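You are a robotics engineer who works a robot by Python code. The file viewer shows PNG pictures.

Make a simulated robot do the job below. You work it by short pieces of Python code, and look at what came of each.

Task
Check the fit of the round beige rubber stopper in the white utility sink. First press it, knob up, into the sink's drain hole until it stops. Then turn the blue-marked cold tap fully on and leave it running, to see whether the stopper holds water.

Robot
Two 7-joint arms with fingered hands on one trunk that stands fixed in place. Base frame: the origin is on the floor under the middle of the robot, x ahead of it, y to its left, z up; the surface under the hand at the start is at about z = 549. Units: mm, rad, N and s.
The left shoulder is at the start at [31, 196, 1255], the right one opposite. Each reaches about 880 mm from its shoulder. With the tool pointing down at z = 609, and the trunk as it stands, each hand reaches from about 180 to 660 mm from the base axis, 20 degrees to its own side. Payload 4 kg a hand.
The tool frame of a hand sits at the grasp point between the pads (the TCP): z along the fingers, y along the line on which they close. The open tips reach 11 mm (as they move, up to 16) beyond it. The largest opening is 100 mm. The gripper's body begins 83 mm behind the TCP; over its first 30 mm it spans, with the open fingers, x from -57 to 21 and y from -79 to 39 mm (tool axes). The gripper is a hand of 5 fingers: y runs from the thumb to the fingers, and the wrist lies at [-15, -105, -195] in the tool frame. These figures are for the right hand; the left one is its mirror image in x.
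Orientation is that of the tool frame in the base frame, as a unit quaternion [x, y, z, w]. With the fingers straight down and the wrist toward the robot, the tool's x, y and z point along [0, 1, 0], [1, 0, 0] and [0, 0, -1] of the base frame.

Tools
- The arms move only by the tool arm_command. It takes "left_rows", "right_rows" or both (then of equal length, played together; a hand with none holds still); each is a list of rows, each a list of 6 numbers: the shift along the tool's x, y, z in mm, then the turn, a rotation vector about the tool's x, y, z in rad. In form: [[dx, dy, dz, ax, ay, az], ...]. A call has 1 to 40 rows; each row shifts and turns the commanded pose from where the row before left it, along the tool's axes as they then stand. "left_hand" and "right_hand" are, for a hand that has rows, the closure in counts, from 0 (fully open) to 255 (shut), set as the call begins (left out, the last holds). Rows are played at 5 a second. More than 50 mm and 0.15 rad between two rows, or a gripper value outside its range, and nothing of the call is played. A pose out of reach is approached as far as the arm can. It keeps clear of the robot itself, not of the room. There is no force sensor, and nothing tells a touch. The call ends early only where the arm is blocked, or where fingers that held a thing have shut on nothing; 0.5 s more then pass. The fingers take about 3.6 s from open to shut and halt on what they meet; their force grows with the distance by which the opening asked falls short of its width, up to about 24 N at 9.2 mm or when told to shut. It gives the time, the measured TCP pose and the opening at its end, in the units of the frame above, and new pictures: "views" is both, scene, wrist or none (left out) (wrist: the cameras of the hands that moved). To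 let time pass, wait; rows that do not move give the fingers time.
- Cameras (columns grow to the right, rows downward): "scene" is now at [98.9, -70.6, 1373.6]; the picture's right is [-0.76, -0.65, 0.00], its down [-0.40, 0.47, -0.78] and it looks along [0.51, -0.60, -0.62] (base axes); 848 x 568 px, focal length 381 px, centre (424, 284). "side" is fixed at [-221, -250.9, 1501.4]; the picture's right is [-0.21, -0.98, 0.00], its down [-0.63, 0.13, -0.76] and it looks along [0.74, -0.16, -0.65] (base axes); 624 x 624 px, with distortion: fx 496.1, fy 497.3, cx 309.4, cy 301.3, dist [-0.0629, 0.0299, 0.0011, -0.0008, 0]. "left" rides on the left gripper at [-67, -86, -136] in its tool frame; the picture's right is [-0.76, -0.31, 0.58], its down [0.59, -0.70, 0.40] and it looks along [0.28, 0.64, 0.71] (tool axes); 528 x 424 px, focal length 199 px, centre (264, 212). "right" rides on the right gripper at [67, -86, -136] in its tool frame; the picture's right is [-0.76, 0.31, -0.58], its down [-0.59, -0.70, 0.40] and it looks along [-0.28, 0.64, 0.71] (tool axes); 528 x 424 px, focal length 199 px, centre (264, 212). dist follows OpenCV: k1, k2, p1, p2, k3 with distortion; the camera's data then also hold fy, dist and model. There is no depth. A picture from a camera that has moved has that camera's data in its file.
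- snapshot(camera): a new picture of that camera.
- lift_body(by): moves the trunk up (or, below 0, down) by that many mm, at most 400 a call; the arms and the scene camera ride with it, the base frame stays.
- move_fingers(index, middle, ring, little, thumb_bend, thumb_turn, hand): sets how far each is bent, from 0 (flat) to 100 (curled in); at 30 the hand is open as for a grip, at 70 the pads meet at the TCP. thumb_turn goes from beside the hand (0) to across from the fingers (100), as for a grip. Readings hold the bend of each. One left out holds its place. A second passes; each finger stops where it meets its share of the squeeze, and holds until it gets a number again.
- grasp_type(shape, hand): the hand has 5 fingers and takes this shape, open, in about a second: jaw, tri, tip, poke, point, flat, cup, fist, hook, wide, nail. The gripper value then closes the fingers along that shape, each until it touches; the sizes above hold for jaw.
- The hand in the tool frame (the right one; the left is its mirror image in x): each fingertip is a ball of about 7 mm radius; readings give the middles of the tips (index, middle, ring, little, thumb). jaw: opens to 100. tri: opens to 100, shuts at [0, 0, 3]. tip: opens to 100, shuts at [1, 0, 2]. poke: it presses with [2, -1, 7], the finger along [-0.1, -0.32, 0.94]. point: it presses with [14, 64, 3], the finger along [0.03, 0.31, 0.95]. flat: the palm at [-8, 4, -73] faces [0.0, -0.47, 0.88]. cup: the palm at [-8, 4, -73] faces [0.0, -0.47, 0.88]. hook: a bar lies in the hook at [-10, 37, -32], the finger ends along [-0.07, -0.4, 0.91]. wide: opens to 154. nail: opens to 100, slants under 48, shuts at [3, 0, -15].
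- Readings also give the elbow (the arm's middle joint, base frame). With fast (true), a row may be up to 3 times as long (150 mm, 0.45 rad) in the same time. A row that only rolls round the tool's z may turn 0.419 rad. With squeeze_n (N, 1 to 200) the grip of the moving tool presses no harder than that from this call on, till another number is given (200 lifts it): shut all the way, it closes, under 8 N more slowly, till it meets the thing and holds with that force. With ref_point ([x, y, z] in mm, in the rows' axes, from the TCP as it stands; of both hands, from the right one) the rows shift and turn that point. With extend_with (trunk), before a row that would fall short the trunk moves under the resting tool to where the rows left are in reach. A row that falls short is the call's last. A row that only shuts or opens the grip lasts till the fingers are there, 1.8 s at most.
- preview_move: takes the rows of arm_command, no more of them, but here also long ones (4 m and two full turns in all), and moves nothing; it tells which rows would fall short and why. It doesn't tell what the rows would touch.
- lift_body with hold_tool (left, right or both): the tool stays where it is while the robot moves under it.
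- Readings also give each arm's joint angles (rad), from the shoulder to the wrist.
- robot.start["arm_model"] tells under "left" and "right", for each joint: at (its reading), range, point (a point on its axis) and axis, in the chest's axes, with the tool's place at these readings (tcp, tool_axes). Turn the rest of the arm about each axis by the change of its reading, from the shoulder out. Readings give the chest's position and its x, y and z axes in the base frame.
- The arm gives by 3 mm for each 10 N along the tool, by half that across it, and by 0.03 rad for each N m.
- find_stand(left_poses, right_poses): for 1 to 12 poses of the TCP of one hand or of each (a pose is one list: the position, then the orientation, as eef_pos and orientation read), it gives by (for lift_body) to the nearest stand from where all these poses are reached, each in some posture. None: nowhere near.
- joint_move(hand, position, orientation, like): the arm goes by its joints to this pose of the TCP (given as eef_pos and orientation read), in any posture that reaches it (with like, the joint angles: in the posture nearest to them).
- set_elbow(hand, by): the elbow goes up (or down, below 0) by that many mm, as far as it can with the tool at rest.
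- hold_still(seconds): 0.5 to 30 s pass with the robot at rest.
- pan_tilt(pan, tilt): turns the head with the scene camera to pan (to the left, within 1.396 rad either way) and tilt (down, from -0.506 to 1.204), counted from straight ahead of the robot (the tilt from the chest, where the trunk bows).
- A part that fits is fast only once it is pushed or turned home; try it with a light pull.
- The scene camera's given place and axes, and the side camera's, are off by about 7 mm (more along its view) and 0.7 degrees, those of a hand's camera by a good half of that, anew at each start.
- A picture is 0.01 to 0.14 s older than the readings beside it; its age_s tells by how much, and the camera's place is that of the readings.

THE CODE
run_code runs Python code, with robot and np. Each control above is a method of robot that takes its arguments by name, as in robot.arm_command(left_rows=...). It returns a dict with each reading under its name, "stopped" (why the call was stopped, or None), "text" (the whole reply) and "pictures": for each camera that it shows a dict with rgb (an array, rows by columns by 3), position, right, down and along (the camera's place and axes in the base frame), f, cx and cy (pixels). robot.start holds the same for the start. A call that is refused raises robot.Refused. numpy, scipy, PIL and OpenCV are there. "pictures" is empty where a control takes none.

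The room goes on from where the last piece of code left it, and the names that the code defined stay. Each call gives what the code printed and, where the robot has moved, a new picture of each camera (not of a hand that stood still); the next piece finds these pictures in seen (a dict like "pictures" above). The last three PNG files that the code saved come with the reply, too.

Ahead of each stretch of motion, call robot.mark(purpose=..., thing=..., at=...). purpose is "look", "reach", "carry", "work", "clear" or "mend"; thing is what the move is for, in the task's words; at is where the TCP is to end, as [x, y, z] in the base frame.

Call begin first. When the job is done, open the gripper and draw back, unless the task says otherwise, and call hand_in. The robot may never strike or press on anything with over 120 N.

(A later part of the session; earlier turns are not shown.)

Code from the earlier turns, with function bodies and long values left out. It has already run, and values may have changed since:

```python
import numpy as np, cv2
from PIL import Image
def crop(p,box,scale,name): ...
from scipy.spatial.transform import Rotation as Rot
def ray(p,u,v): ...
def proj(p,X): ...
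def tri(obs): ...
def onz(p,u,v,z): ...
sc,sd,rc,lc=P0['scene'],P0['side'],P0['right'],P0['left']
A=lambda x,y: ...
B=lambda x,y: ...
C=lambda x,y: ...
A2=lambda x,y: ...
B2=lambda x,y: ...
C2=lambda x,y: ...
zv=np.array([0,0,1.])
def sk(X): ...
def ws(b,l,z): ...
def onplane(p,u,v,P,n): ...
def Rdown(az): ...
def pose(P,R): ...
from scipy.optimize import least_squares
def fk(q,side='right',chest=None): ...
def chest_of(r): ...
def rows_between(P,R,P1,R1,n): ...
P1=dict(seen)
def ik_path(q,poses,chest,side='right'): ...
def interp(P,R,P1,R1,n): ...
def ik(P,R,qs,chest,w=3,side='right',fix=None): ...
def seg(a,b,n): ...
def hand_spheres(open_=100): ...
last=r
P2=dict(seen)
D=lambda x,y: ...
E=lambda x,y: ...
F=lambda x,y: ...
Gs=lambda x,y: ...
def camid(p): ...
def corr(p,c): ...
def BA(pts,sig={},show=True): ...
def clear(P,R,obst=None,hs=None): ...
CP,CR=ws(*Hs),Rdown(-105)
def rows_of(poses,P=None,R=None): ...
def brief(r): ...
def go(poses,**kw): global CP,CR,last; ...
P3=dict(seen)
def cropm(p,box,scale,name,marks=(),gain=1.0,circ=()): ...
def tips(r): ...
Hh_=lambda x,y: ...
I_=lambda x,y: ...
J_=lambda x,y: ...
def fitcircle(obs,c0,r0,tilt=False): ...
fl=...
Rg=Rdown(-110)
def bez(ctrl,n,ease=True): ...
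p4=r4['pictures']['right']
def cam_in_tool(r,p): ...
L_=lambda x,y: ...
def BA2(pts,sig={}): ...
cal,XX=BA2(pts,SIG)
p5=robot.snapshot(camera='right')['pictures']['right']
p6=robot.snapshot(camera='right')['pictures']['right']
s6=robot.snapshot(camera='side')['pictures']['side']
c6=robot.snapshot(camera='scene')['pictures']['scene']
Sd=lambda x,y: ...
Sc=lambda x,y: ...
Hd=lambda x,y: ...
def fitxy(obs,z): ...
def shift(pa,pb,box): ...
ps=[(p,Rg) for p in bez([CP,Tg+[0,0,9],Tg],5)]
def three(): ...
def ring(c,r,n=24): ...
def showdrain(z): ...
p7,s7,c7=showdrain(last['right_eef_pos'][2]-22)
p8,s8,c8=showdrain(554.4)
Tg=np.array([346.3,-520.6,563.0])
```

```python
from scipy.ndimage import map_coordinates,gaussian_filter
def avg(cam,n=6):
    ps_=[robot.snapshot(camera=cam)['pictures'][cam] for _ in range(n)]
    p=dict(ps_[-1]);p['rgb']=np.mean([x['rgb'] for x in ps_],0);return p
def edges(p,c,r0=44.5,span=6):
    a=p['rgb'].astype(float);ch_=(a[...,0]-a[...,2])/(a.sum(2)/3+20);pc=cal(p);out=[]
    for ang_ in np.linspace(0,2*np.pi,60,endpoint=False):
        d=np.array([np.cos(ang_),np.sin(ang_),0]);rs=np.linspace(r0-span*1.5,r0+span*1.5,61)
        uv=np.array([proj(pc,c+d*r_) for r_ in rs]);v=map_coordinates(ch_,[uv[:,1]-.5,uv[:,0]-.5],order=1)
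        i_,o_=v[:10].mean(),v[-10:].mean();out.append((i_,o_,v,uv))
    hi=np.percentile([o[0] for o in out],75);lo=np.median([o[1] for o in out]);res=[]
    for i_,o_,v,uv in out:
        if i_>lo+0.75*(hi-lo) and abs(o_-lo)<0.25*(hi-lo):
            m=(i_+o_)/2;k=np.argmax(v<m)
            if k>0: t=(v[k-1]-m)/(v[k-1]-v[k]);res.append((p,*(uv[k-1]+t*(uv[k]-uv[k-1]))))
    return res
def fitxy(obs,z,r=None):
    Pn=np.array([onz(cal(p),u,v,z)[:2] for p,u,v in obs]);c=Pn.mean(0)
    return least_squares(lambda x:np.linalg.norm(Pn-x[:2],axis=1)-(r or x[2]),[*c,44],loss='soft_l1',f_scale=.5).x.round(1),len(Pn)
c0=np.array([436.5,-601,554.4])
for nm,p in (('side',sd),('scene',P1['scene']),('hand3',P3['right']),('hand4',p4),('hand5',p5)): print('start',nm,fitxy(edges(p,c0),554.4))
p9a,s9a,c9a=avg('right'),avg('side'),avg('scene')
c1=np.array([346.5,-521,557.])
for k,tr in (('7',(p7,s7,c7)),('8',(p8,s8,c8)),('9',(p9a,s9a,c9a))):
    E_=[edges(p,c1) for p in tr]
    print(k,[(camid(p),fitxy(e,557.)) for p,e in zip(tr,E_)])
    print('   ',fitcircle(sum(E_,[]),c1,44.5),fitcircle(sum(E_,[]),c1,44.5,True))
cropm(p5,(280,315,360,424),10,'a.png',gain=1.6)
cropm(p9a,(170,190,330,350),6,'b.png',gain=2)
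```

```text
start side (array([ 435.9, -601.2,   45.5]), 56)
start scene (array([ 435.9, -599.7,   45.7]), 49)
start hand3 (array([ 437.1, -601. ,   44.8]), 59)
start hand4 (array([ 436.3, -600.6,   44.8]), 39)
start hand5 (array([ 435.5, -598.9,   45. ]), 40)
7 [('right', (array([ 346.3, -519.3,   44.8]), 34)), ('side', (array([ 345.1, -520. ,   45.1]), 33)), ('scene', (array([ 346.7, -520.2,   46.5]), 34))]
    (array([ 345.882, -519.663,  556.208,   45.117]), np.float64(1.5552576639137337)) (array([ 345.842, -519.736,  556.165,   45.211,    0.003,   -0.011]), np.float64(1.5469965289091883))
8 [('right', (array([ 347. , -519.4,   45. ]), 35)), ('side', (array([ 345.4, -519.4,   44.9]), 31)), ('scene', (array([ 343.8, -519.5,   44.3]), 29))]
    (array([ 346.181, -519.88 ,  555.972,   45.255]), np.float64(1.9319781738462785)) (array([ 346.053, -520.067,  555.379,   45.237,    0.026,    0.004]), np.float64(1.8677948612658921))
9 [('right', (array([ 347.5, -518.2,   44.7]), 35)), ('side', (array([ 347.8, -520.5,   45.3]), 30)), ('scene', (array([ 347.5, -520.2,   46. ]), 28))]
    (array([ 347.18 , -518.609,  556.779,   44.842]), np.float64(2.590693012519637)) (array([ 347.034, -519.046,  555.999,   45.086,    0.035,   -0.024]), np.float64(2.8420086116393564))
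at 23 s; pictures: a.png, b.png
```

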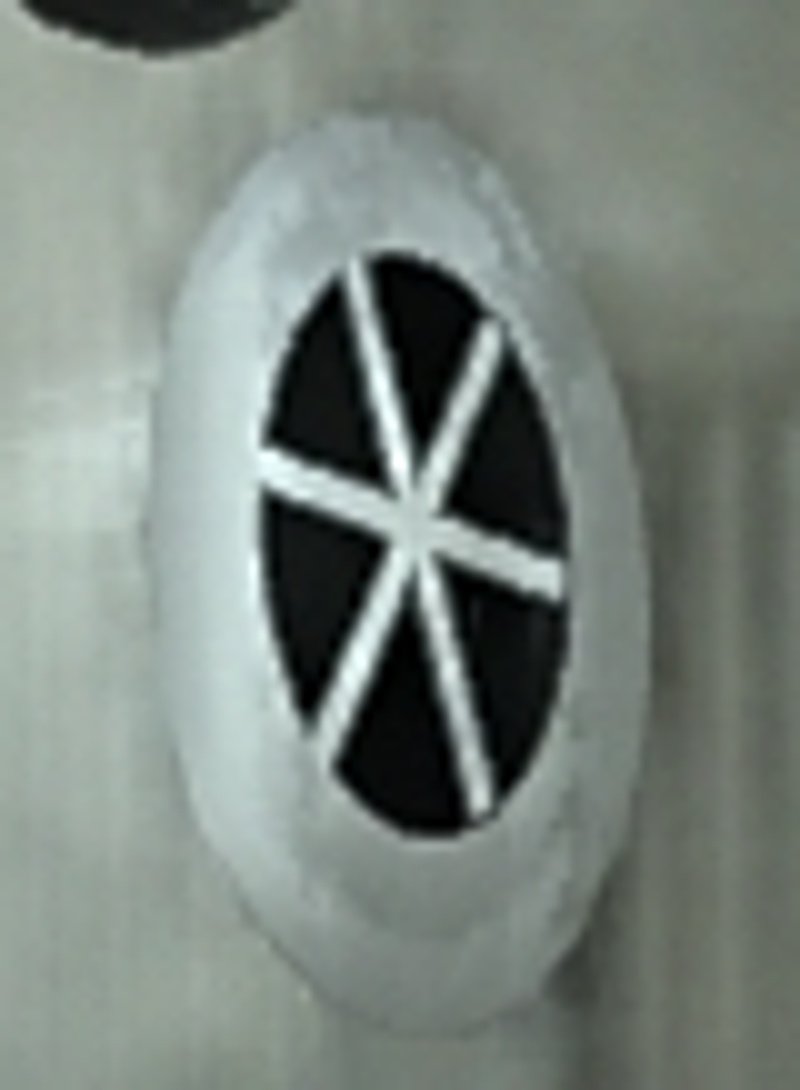

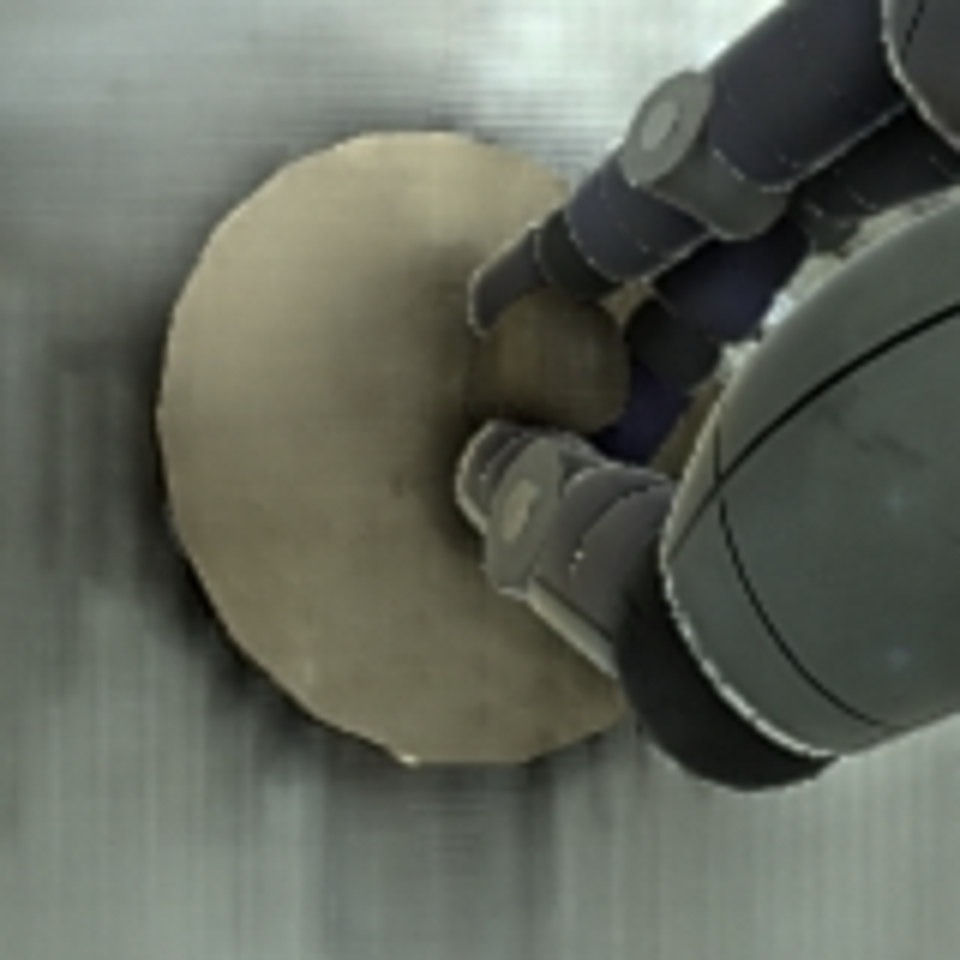

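```python
Tg=np.array([346.3,-520.6,581.0])
go(interp(CP,Rg,Tg,Rg,8),squeeze_n=12)
r10=last
p10,s10,c10=showdrain(556.3)
tr=(avg('right',3),avg('side'),avg('scene'))
E_=[edges(p,c1) for p in tr]
print([(camid(p),fitxy(e,557.)) for p,e in zip(tr,E_)])
print('   ',fitcircle(sum(E_,[]),c1,44.5),fitcircle(sum(E_,[]),c1,44.5,True))
```

```text
stopped None t 24.5 pos [345.1, -522.0, 580.0] quat [0.985, -0.174, 0.0, -0.002] w 7.6 
 tips [[9.4, 13.9, 4.5], [-9.4, 1.1, 0.8], [-22.9, -20.0, -54.4], [-31.4, -17.2, -63.0], [0.3, -11.3, 1.8]] bend [64.0, 73.0, 100.0, 100.0, 66.0, 100.0] 
 q [1.108, 1.051, -2.053, 1.405, 0.925, -1.161, 2.749] elbow [-113.  -73. 1041.] chest [25.3, -0.6, 1155.8]
 cmd [ 346.3 -520.6  581. ]
[('right', (array([ 343. , -523.6,   46.4]), 35)), ('side', (array([ 348.6, -523.9,   45.3]), 30)), ('scene', (array([ 347.2, -523.9,   45.4]), 25))]
    (array([ 346.304, -522.117,  559.784,   44.619]), np.float64(9.355969559304507)) (array([ 346.998, -521.509,  560.758,   44.634,   -0.114,    0.016]), np.float64(5.803772936197257))
at 25 s; pictures: scene, right, side, a.png, b.png, c.png
```

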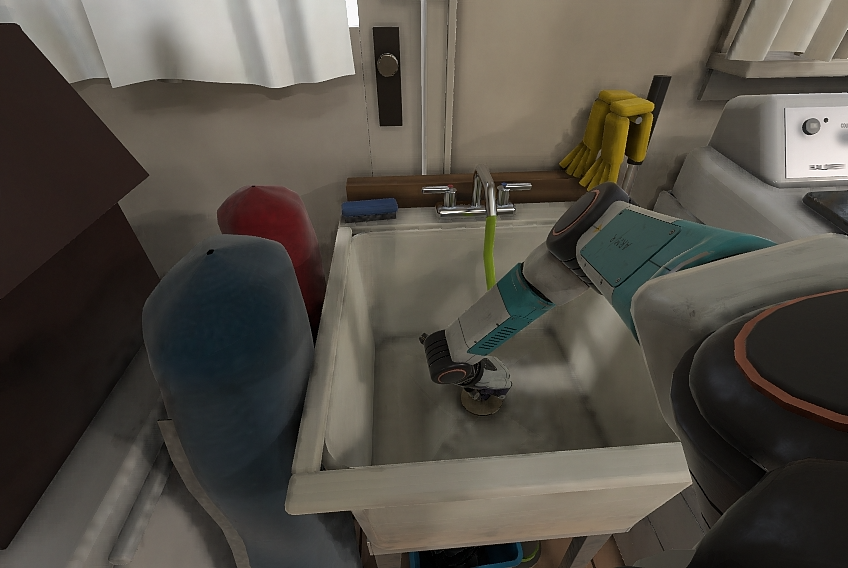

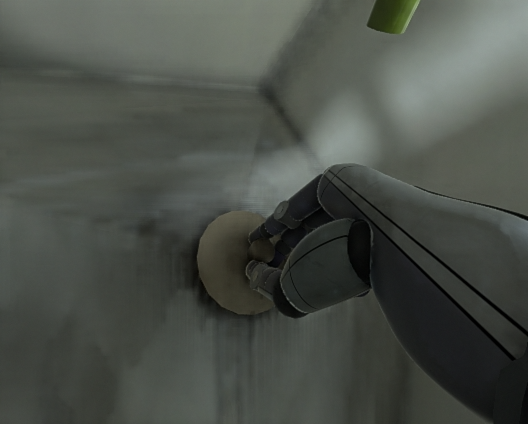

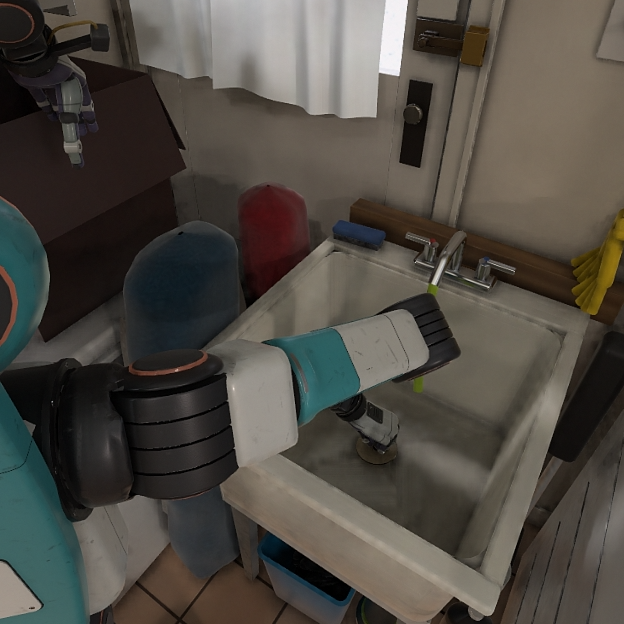

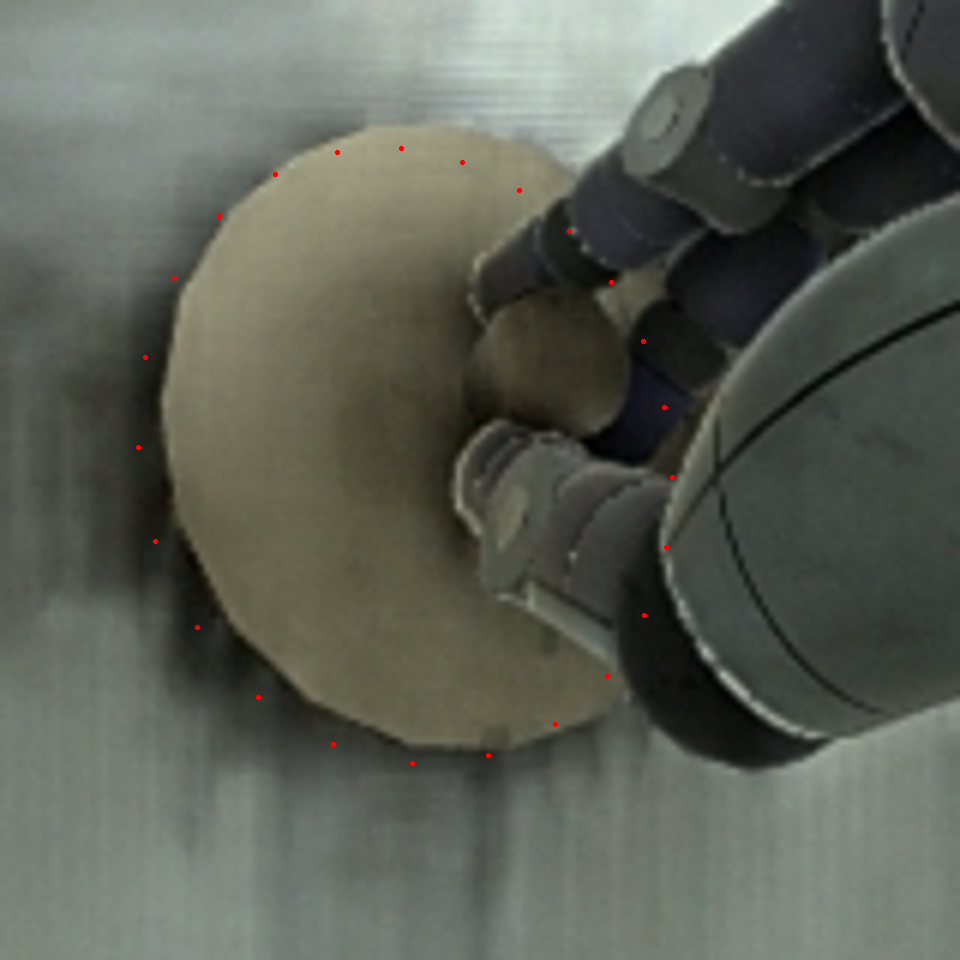

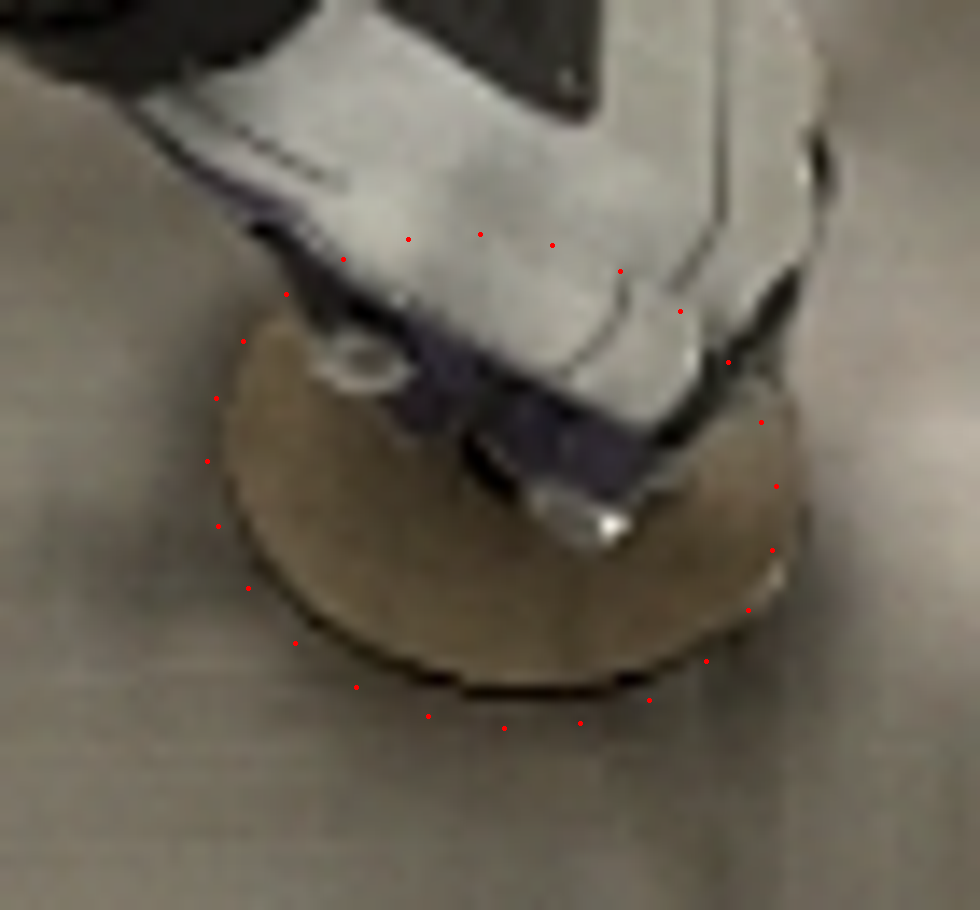

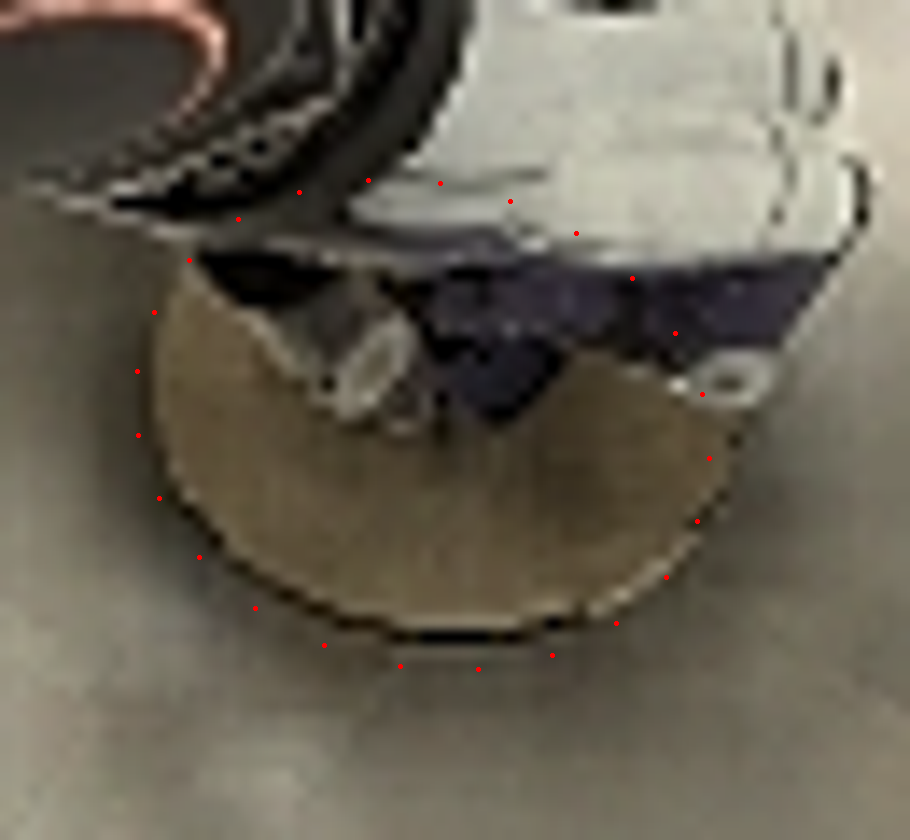

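```python
def fitdisc(obs,c0,r=45.0):
    cs=[cal(p) for p,_,_ in obs]
    def f(x):
        n=np.array([x[3],x[4],1.])
        return [(np.linalg.norm(onplane(pc,u,v,x[:3],n)-x[:3])-r)*p['f']/np.linalg.norm(x[:3]-p['position']) for pc,(p,u,v) in zip(cs,obs)]
    s=least_squares(f,np.r_[c0,0,0],loss='cauchy',f_scale=0.4);return s.x,np.median(np.abs(s.fun)).round(2)
cA=np.array([346,-521.5,563.])
E10=[edges(p,cA) for p in tr]
print(fitdisc(sum(E10,[]),cA),'hand only',fitdisc(E10[0],cA,44.8))
for k,t_,cc in (('start',(p4,sd,P1['scene']),c0),('6',(p6,s6,c6),np.array([347,-523,576.])),('7',(p7,s7,c7),c1),('8',(p8,s8,c8),c1),('9',(p9a,s9a,c9a),c1)):
    E_=[edges(p,cc) for p in t_];print(k,fitdisc(sum(E_,[]),cc),'hand only',fitdisc(E_[0],cc,44.8))
x,_=fitdisc(sum(E10,[]),cA);n=np.array([x[3],x[4],1]);n/=np.linalg.norm(n)
u=np.cross(n,[1,0,0]);u/=np.linalg.norm(u);v=np.cross(n,u)
m=[x[:3]+45*(np.cos(a)*u+np.sin(a)*v) for a in np.linspace(0,6.28,30)]+[x[:3]+26.4*n+10*(np.cos(a)*u+np.sin(a)*v) for a in np.linspace(0,6.28,14)]
cropm(tr[0],(170,190,330,350),6,'a.png',m,2.2)
```

```text
(array([ 344.896, -522.238,  562.225,    0.082,    0.038]), np.float64(0.34)) hand only (array([ 345.099, -522.138,  562.779,    0.107,    0.046]), np.float64(0.16))
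start (array([ 436.069, -600.417,  554.005,   -0.014,    0.019]), np.float64(0.21)) hand only (array([ 435.115, -601.973,  550.744,    0.029,    0.039]), np.float64(0.15))
6 (array([ 346.26 , -522.851,  573.375,    0.028,   -0.02 ]), np.float64(0.35)) hand only (array([ 346.129, -522.864,  573.003,    0.031,   -0.005]), np.float64(0.19))
7 (array([ 345.786, -519.72 ,  555.823,    0.002,    0.006]), np.float64(0.31)) hand only (array([ 346.227, -519.445,  556.724,    0.022,    0.005]), np.float64(0.2))
8 (array([ 346.148, -519.903,  555.201,    0.022,    0.023]), np.float64(0.31)) hand only (array([ 346.983, -519.498,  556.652,    0.019,    0.013]), np.float64(0.2))
9 (array([ 346.786, -518.927,  556.187,    0.066,   -0.005]), np.float64(0.38)) hand only (array([ 347.165, -518.514,  556.826,    0.061,    0.003]), np.float64(0.17))
at 25 s; pictures: a.png
```

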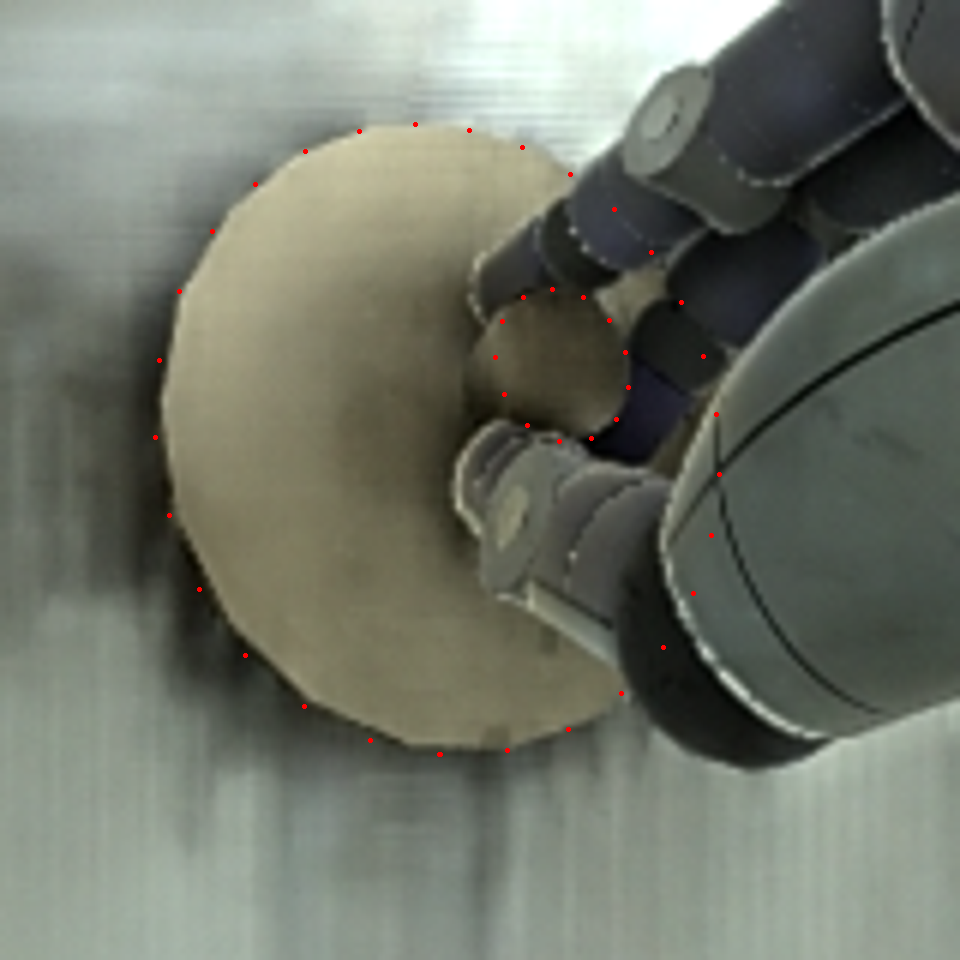

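```python
robot.mark(purpose='work',thing='rubber stopper',at=[346.5,-520.8,572])
n=np.array([0.08,0.028,1]);n/=np.linalg.norm(n)
rv=np.cross(n,zv);Rl=Rot.from_rotvec(rv).as_matrix();Rg2=Rl@Rg
off=Rl@np.array([-0.8,-0.9,-18.5])
Tg=np.array([346.4,-520.6,560.5])-off
up=Tg+[0,0,22]
ps=interp(CP,Rg,up,Rg2,6)+[(p,Rg2) for p in bez([up,Tg],6)]
print([clear(*p,hs=hand_spheres(15)) for p in ps[5:7]])
go(ps)
def meas(cz,nn=6):
    tr=(avg('right',2),avg('side',nn),avg('scene',nn));cc=np.array([346.4,-520.6,cz])
    E_=[edges(p,cc) for p in tr];print('all',fitdisc(sum(E_,[]),cc),'hand only',fitdisc(E_[0],cc,44.8));print([(camid(p),fitxy(e,cz,45)[0][:2]) for p,e in zip(tr,E_)]);return tr
t11=meas(560.5)
_=showdrain(560.5)
```

```text
[(43, 114), (44, 114)]
stopped None t 27.4 pos [346.5, -519.8, 576.5] quat [0.984, -0.173, 0.037, -0.02] w 8.4 
 tips [[9.4, 13.9, 4.5], [-10.8, 0.8, 0.1], [-22.9, -20.0, -54.4], [-31.4, -17.2, -63.0], [0.3, -11.3, 1.8]] bend [64.0, 73.0, 100.0, 100.0, 66.0, 100.0] 
 q [1.108, 1.084, -2.07, 1.445, 0.871, -1.084, 2.824] elbow [-112.  -79. 1045.] chest [25.4, -0.5, 1155.8]
 cmd [ 345.7 -520.2  579. ]
all (array([ 345.498, -521.256,  559.095,    0.062,    0.001]), np.float64(0.32)) hand only (array([ 345.895, -520.887,  559.787,    0.056,    0.008]), np.float64(0.18))
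[('right', array([ 346. , -520.5])), ('side', array([ 345.2, -521.6])), ('scene', array([ 345.8, -521.5]))]
at 27 s; pictures: scene, right, side, a.png, b.png, c.png
```

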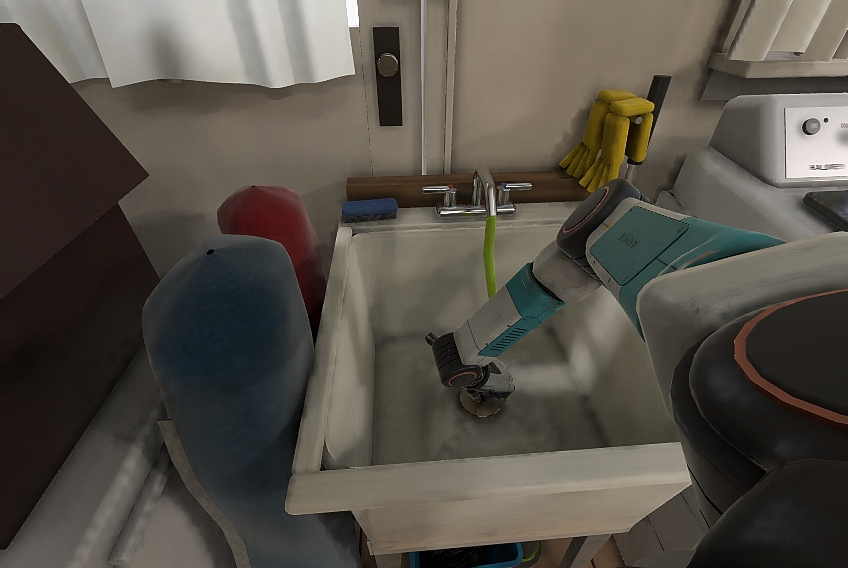

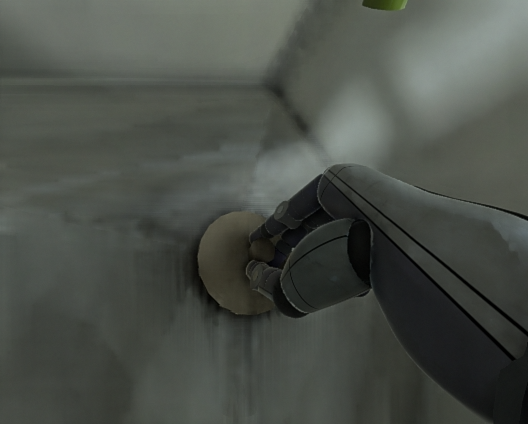

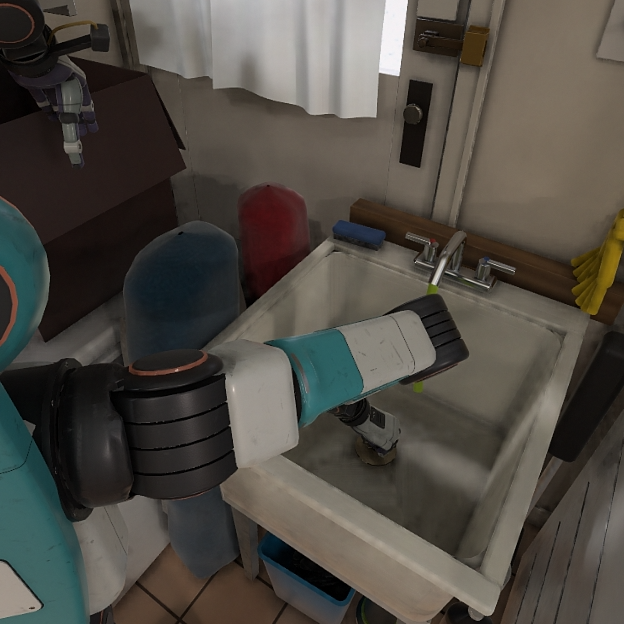

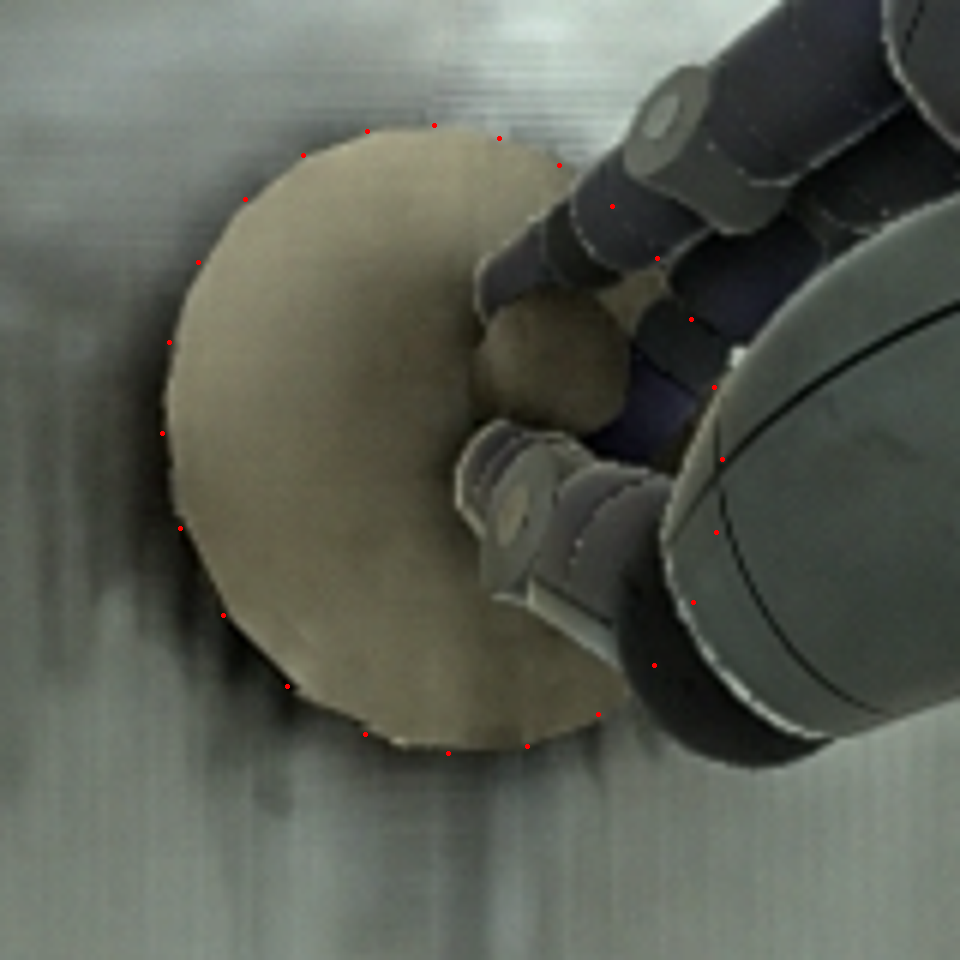

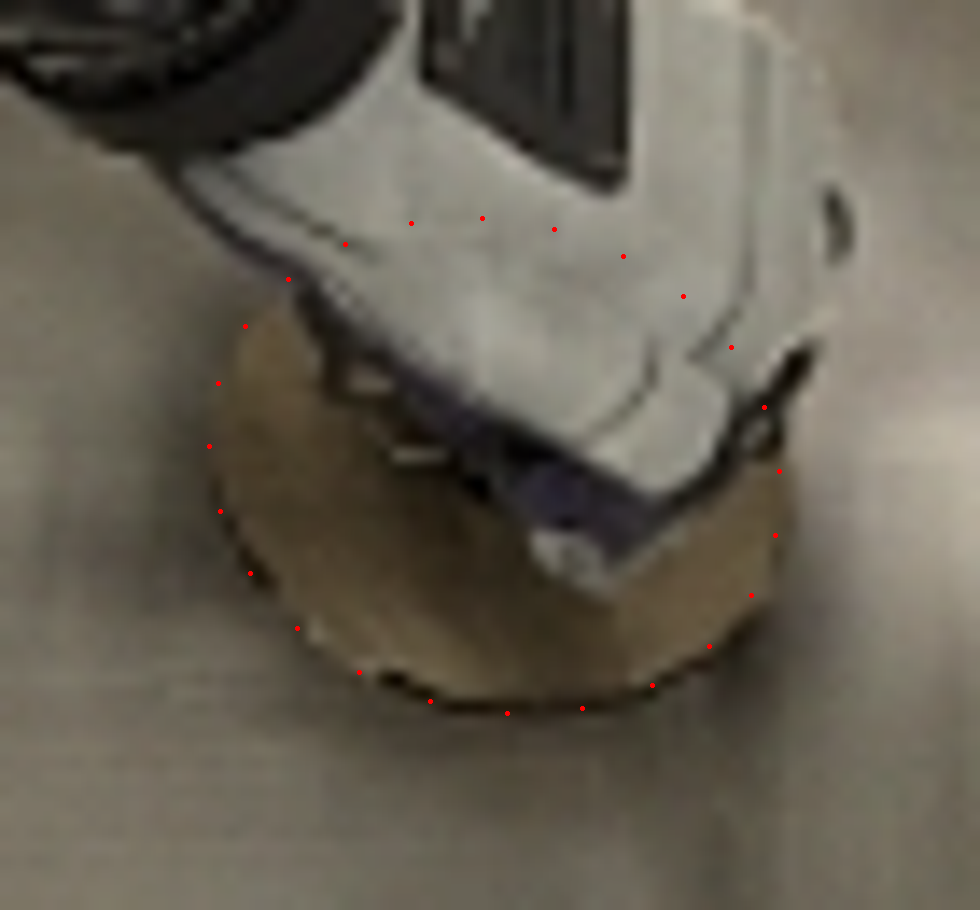

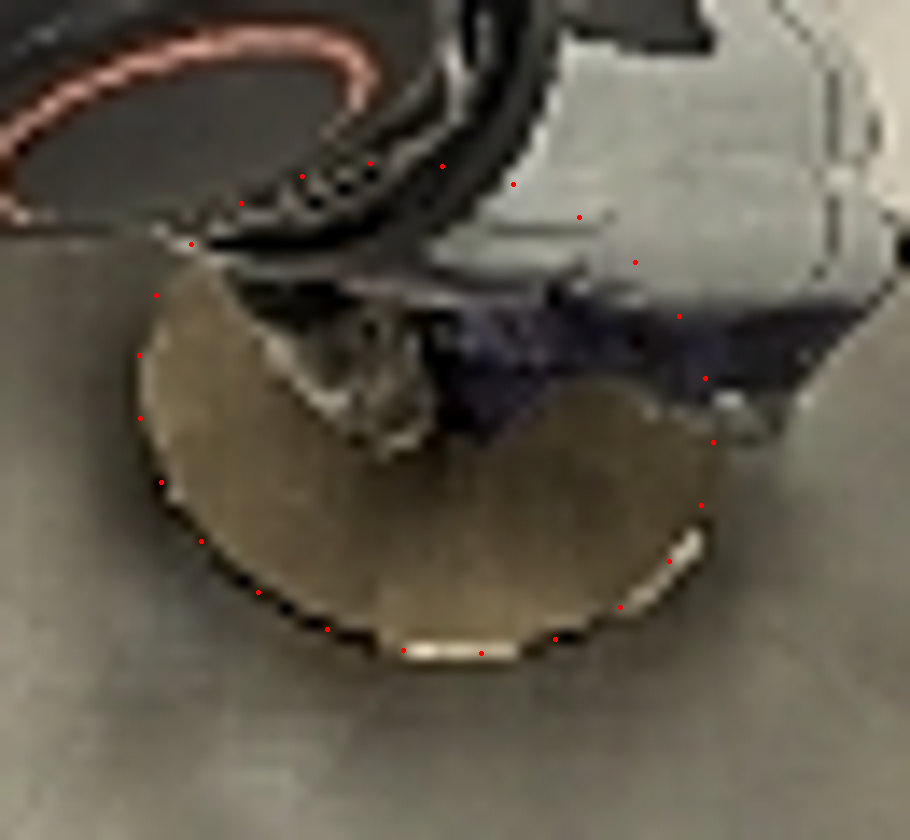

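```python
Tg=CP+[0.7,0.4,-9.0]
go(interp(CP,CR,Tg,CR,6)+[(Tg,CR)])
t12=meas(555.8)
_=showdrain(555.8)
```

```text
stopped None t 28.9 pos [345.9, -521.1, 571.6] quat [0.984, -0.175, 0.035, -0.02] w 11.1 
 tips [[8.1, 13.8, 3.0], [-11.0, -0.5, -0.6], [-22.9, -20.0, -54.4], [-31.4, -17.2, -63.0], [-1.6, -9.6, 1.9]] bend [66.0, 74.0, 100.0, 100.0, 66.0, 100.0] 
 q [1.093, 1.068, -2.065, 1.417, 0.873, -1.075, 2.824] elbow [-115.  -79. 1038.] chest [24.8, -0.1, 1155.1]
 cmd [ 346.4 -519.8  570. ]
all (array([ 345.469, -522.204,  556.158,    0.046,    0.013]), np.float64(0.32)) hand only (array([ 345.622, -522.202,  556.534,    0.051,    0.011]), np.float64(0.16))
[('right', array([ 345.6, -522.2])), ('side', array([ 347. , -522.6])), ('scene', array([ 346.9, -521.7]))]
at 29 s; pictures: scene, right, side, a.png, b.png, c.png
```

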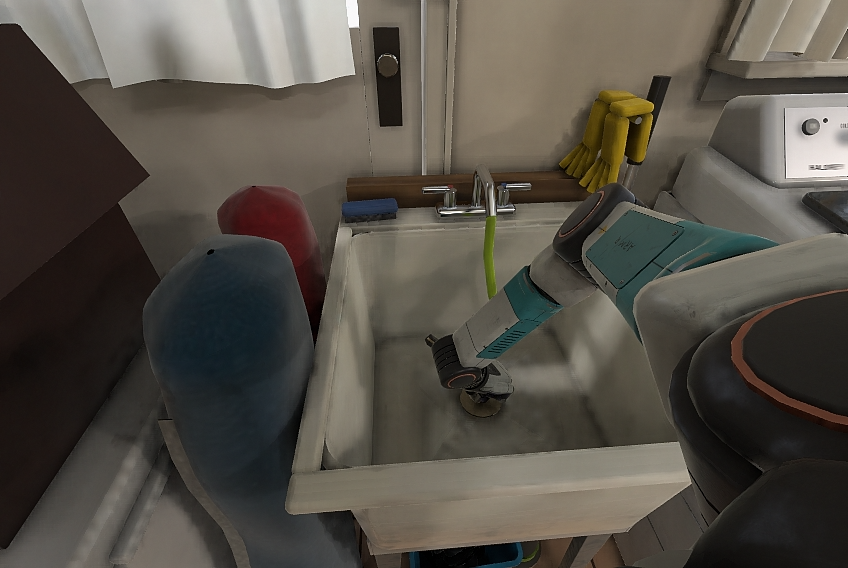

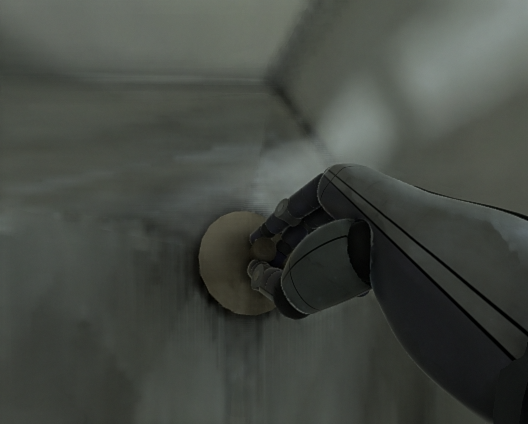

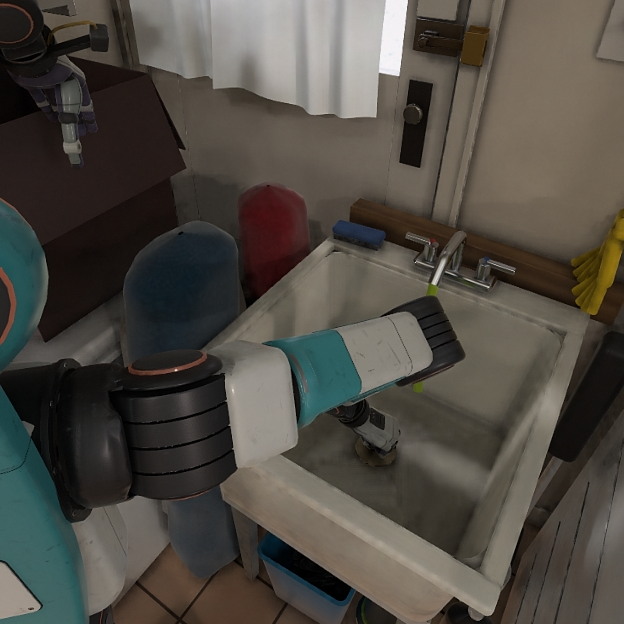

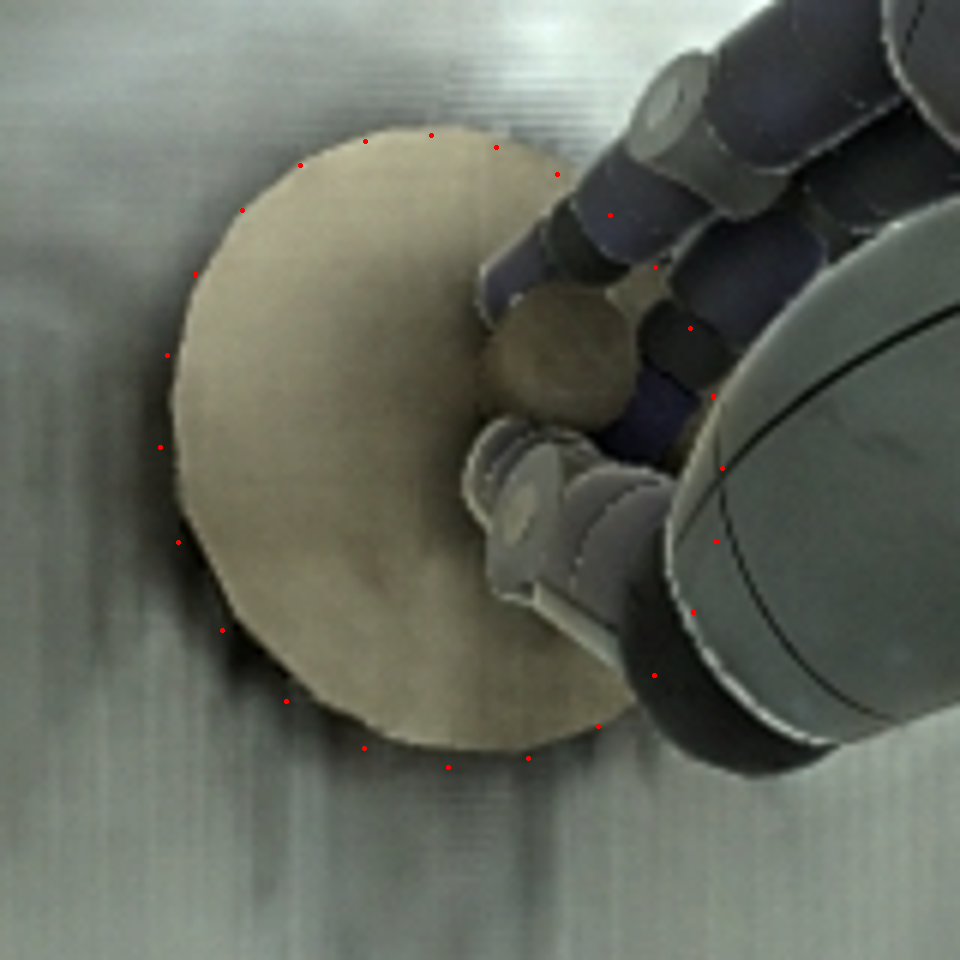

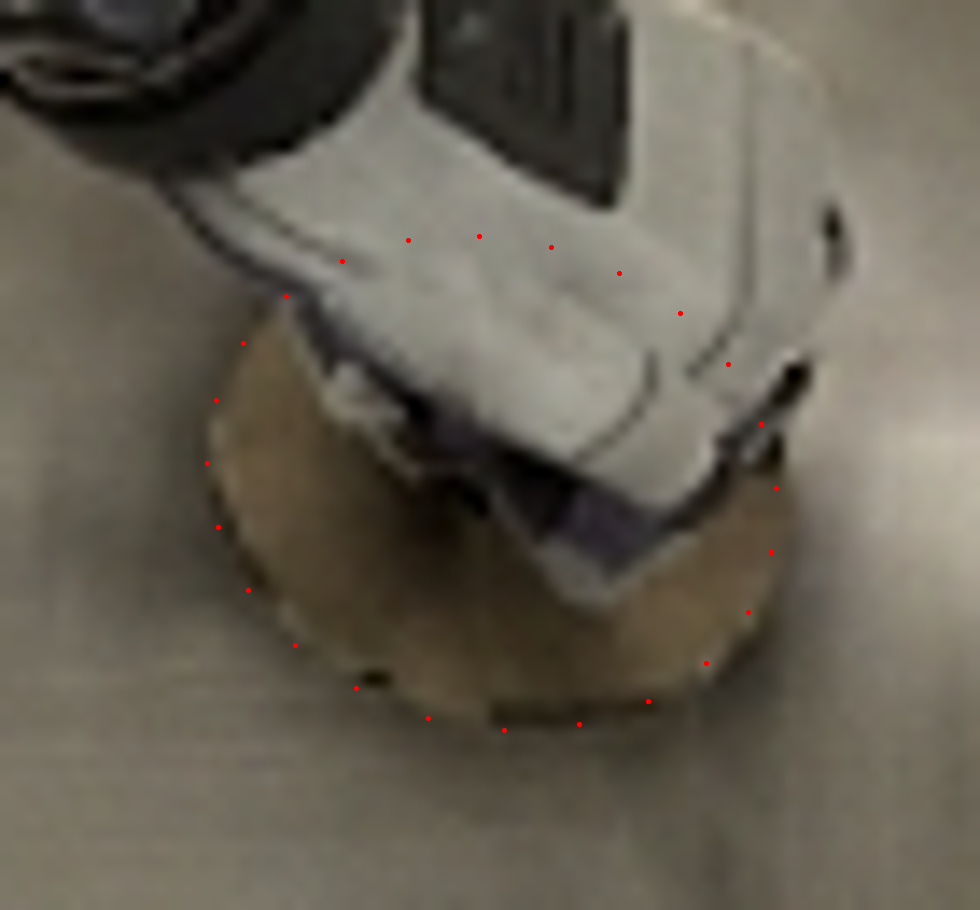

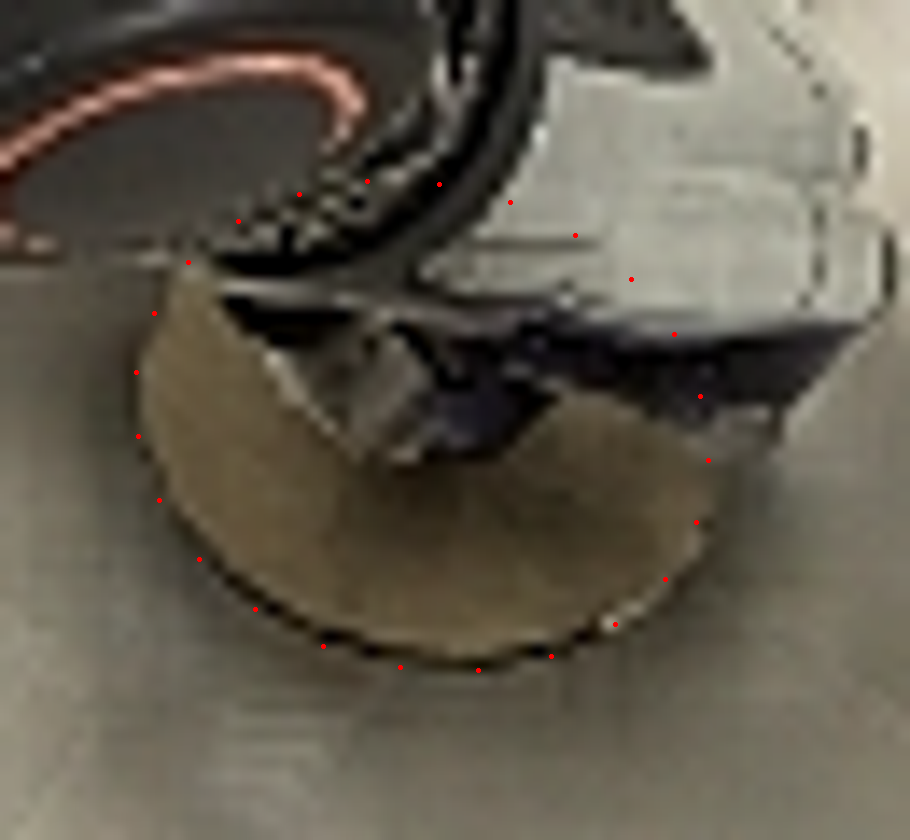

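```python
N_=lambda x,y:(p4,280+x/10,315+y/10)
cropm(p4,(280,315,360,424),10,'a.png',gain=1.5)
fl2=fl+[N_(*x) for x in [(155,430),(165,650),(215,830),(300,965),(430,1037),(540,990),(620,830),(650,620),(625,400),(550,235),(380,115),(250,185),(185,300)]]
print('flange outer',fitcircle(fl2,[346,-522,552],35))
# floor height by plane sweep on the texture around the drain
def ortho(p,z,c,half=110,res=1.0):
    pc=cal(p);g=np.arange(-half,half,res);X,Y=np.meshgrid(c[0]+g,c[1]+g)
    d=np.stack([X,Y,np.full_like(X,z)],-1)-pc['position'];zz=d@pc['along']
    u=pc['cx']+pc['f']*(d@pc['right'])/zz;v=pc['cy']+pc['f']*(d@pc['down'])/zz
    return map_coordinates(p['rgb'].astype(float).mean(2),[v-.5,u-.5],order=1)
ims=[ortho(p,551,[346.5,-520.8],res=0.5) for p in (P2['right'],P3['right'],p4,p7)]
def nrm(a):
    l=np.log(a+5);h=gaussian_filter(l,1.5)-gaussian_filter(l,14);return np.clip(128+h*1100,0,255)
Image.fromarray(np.vstack([np.hstack([nrm(ims[0]),nrm(ims[1])]),np.hstack([nrm(ims[2]),nrm(ims[3])])]).astype(np.uint8)).save('b.png')
```

```text
flange outer (array([ 345.705, -520.72 ,  551.754,   33.157]), np.float64(1.4120373404043278))
at 29 s; pictures: a.png, b.png
```

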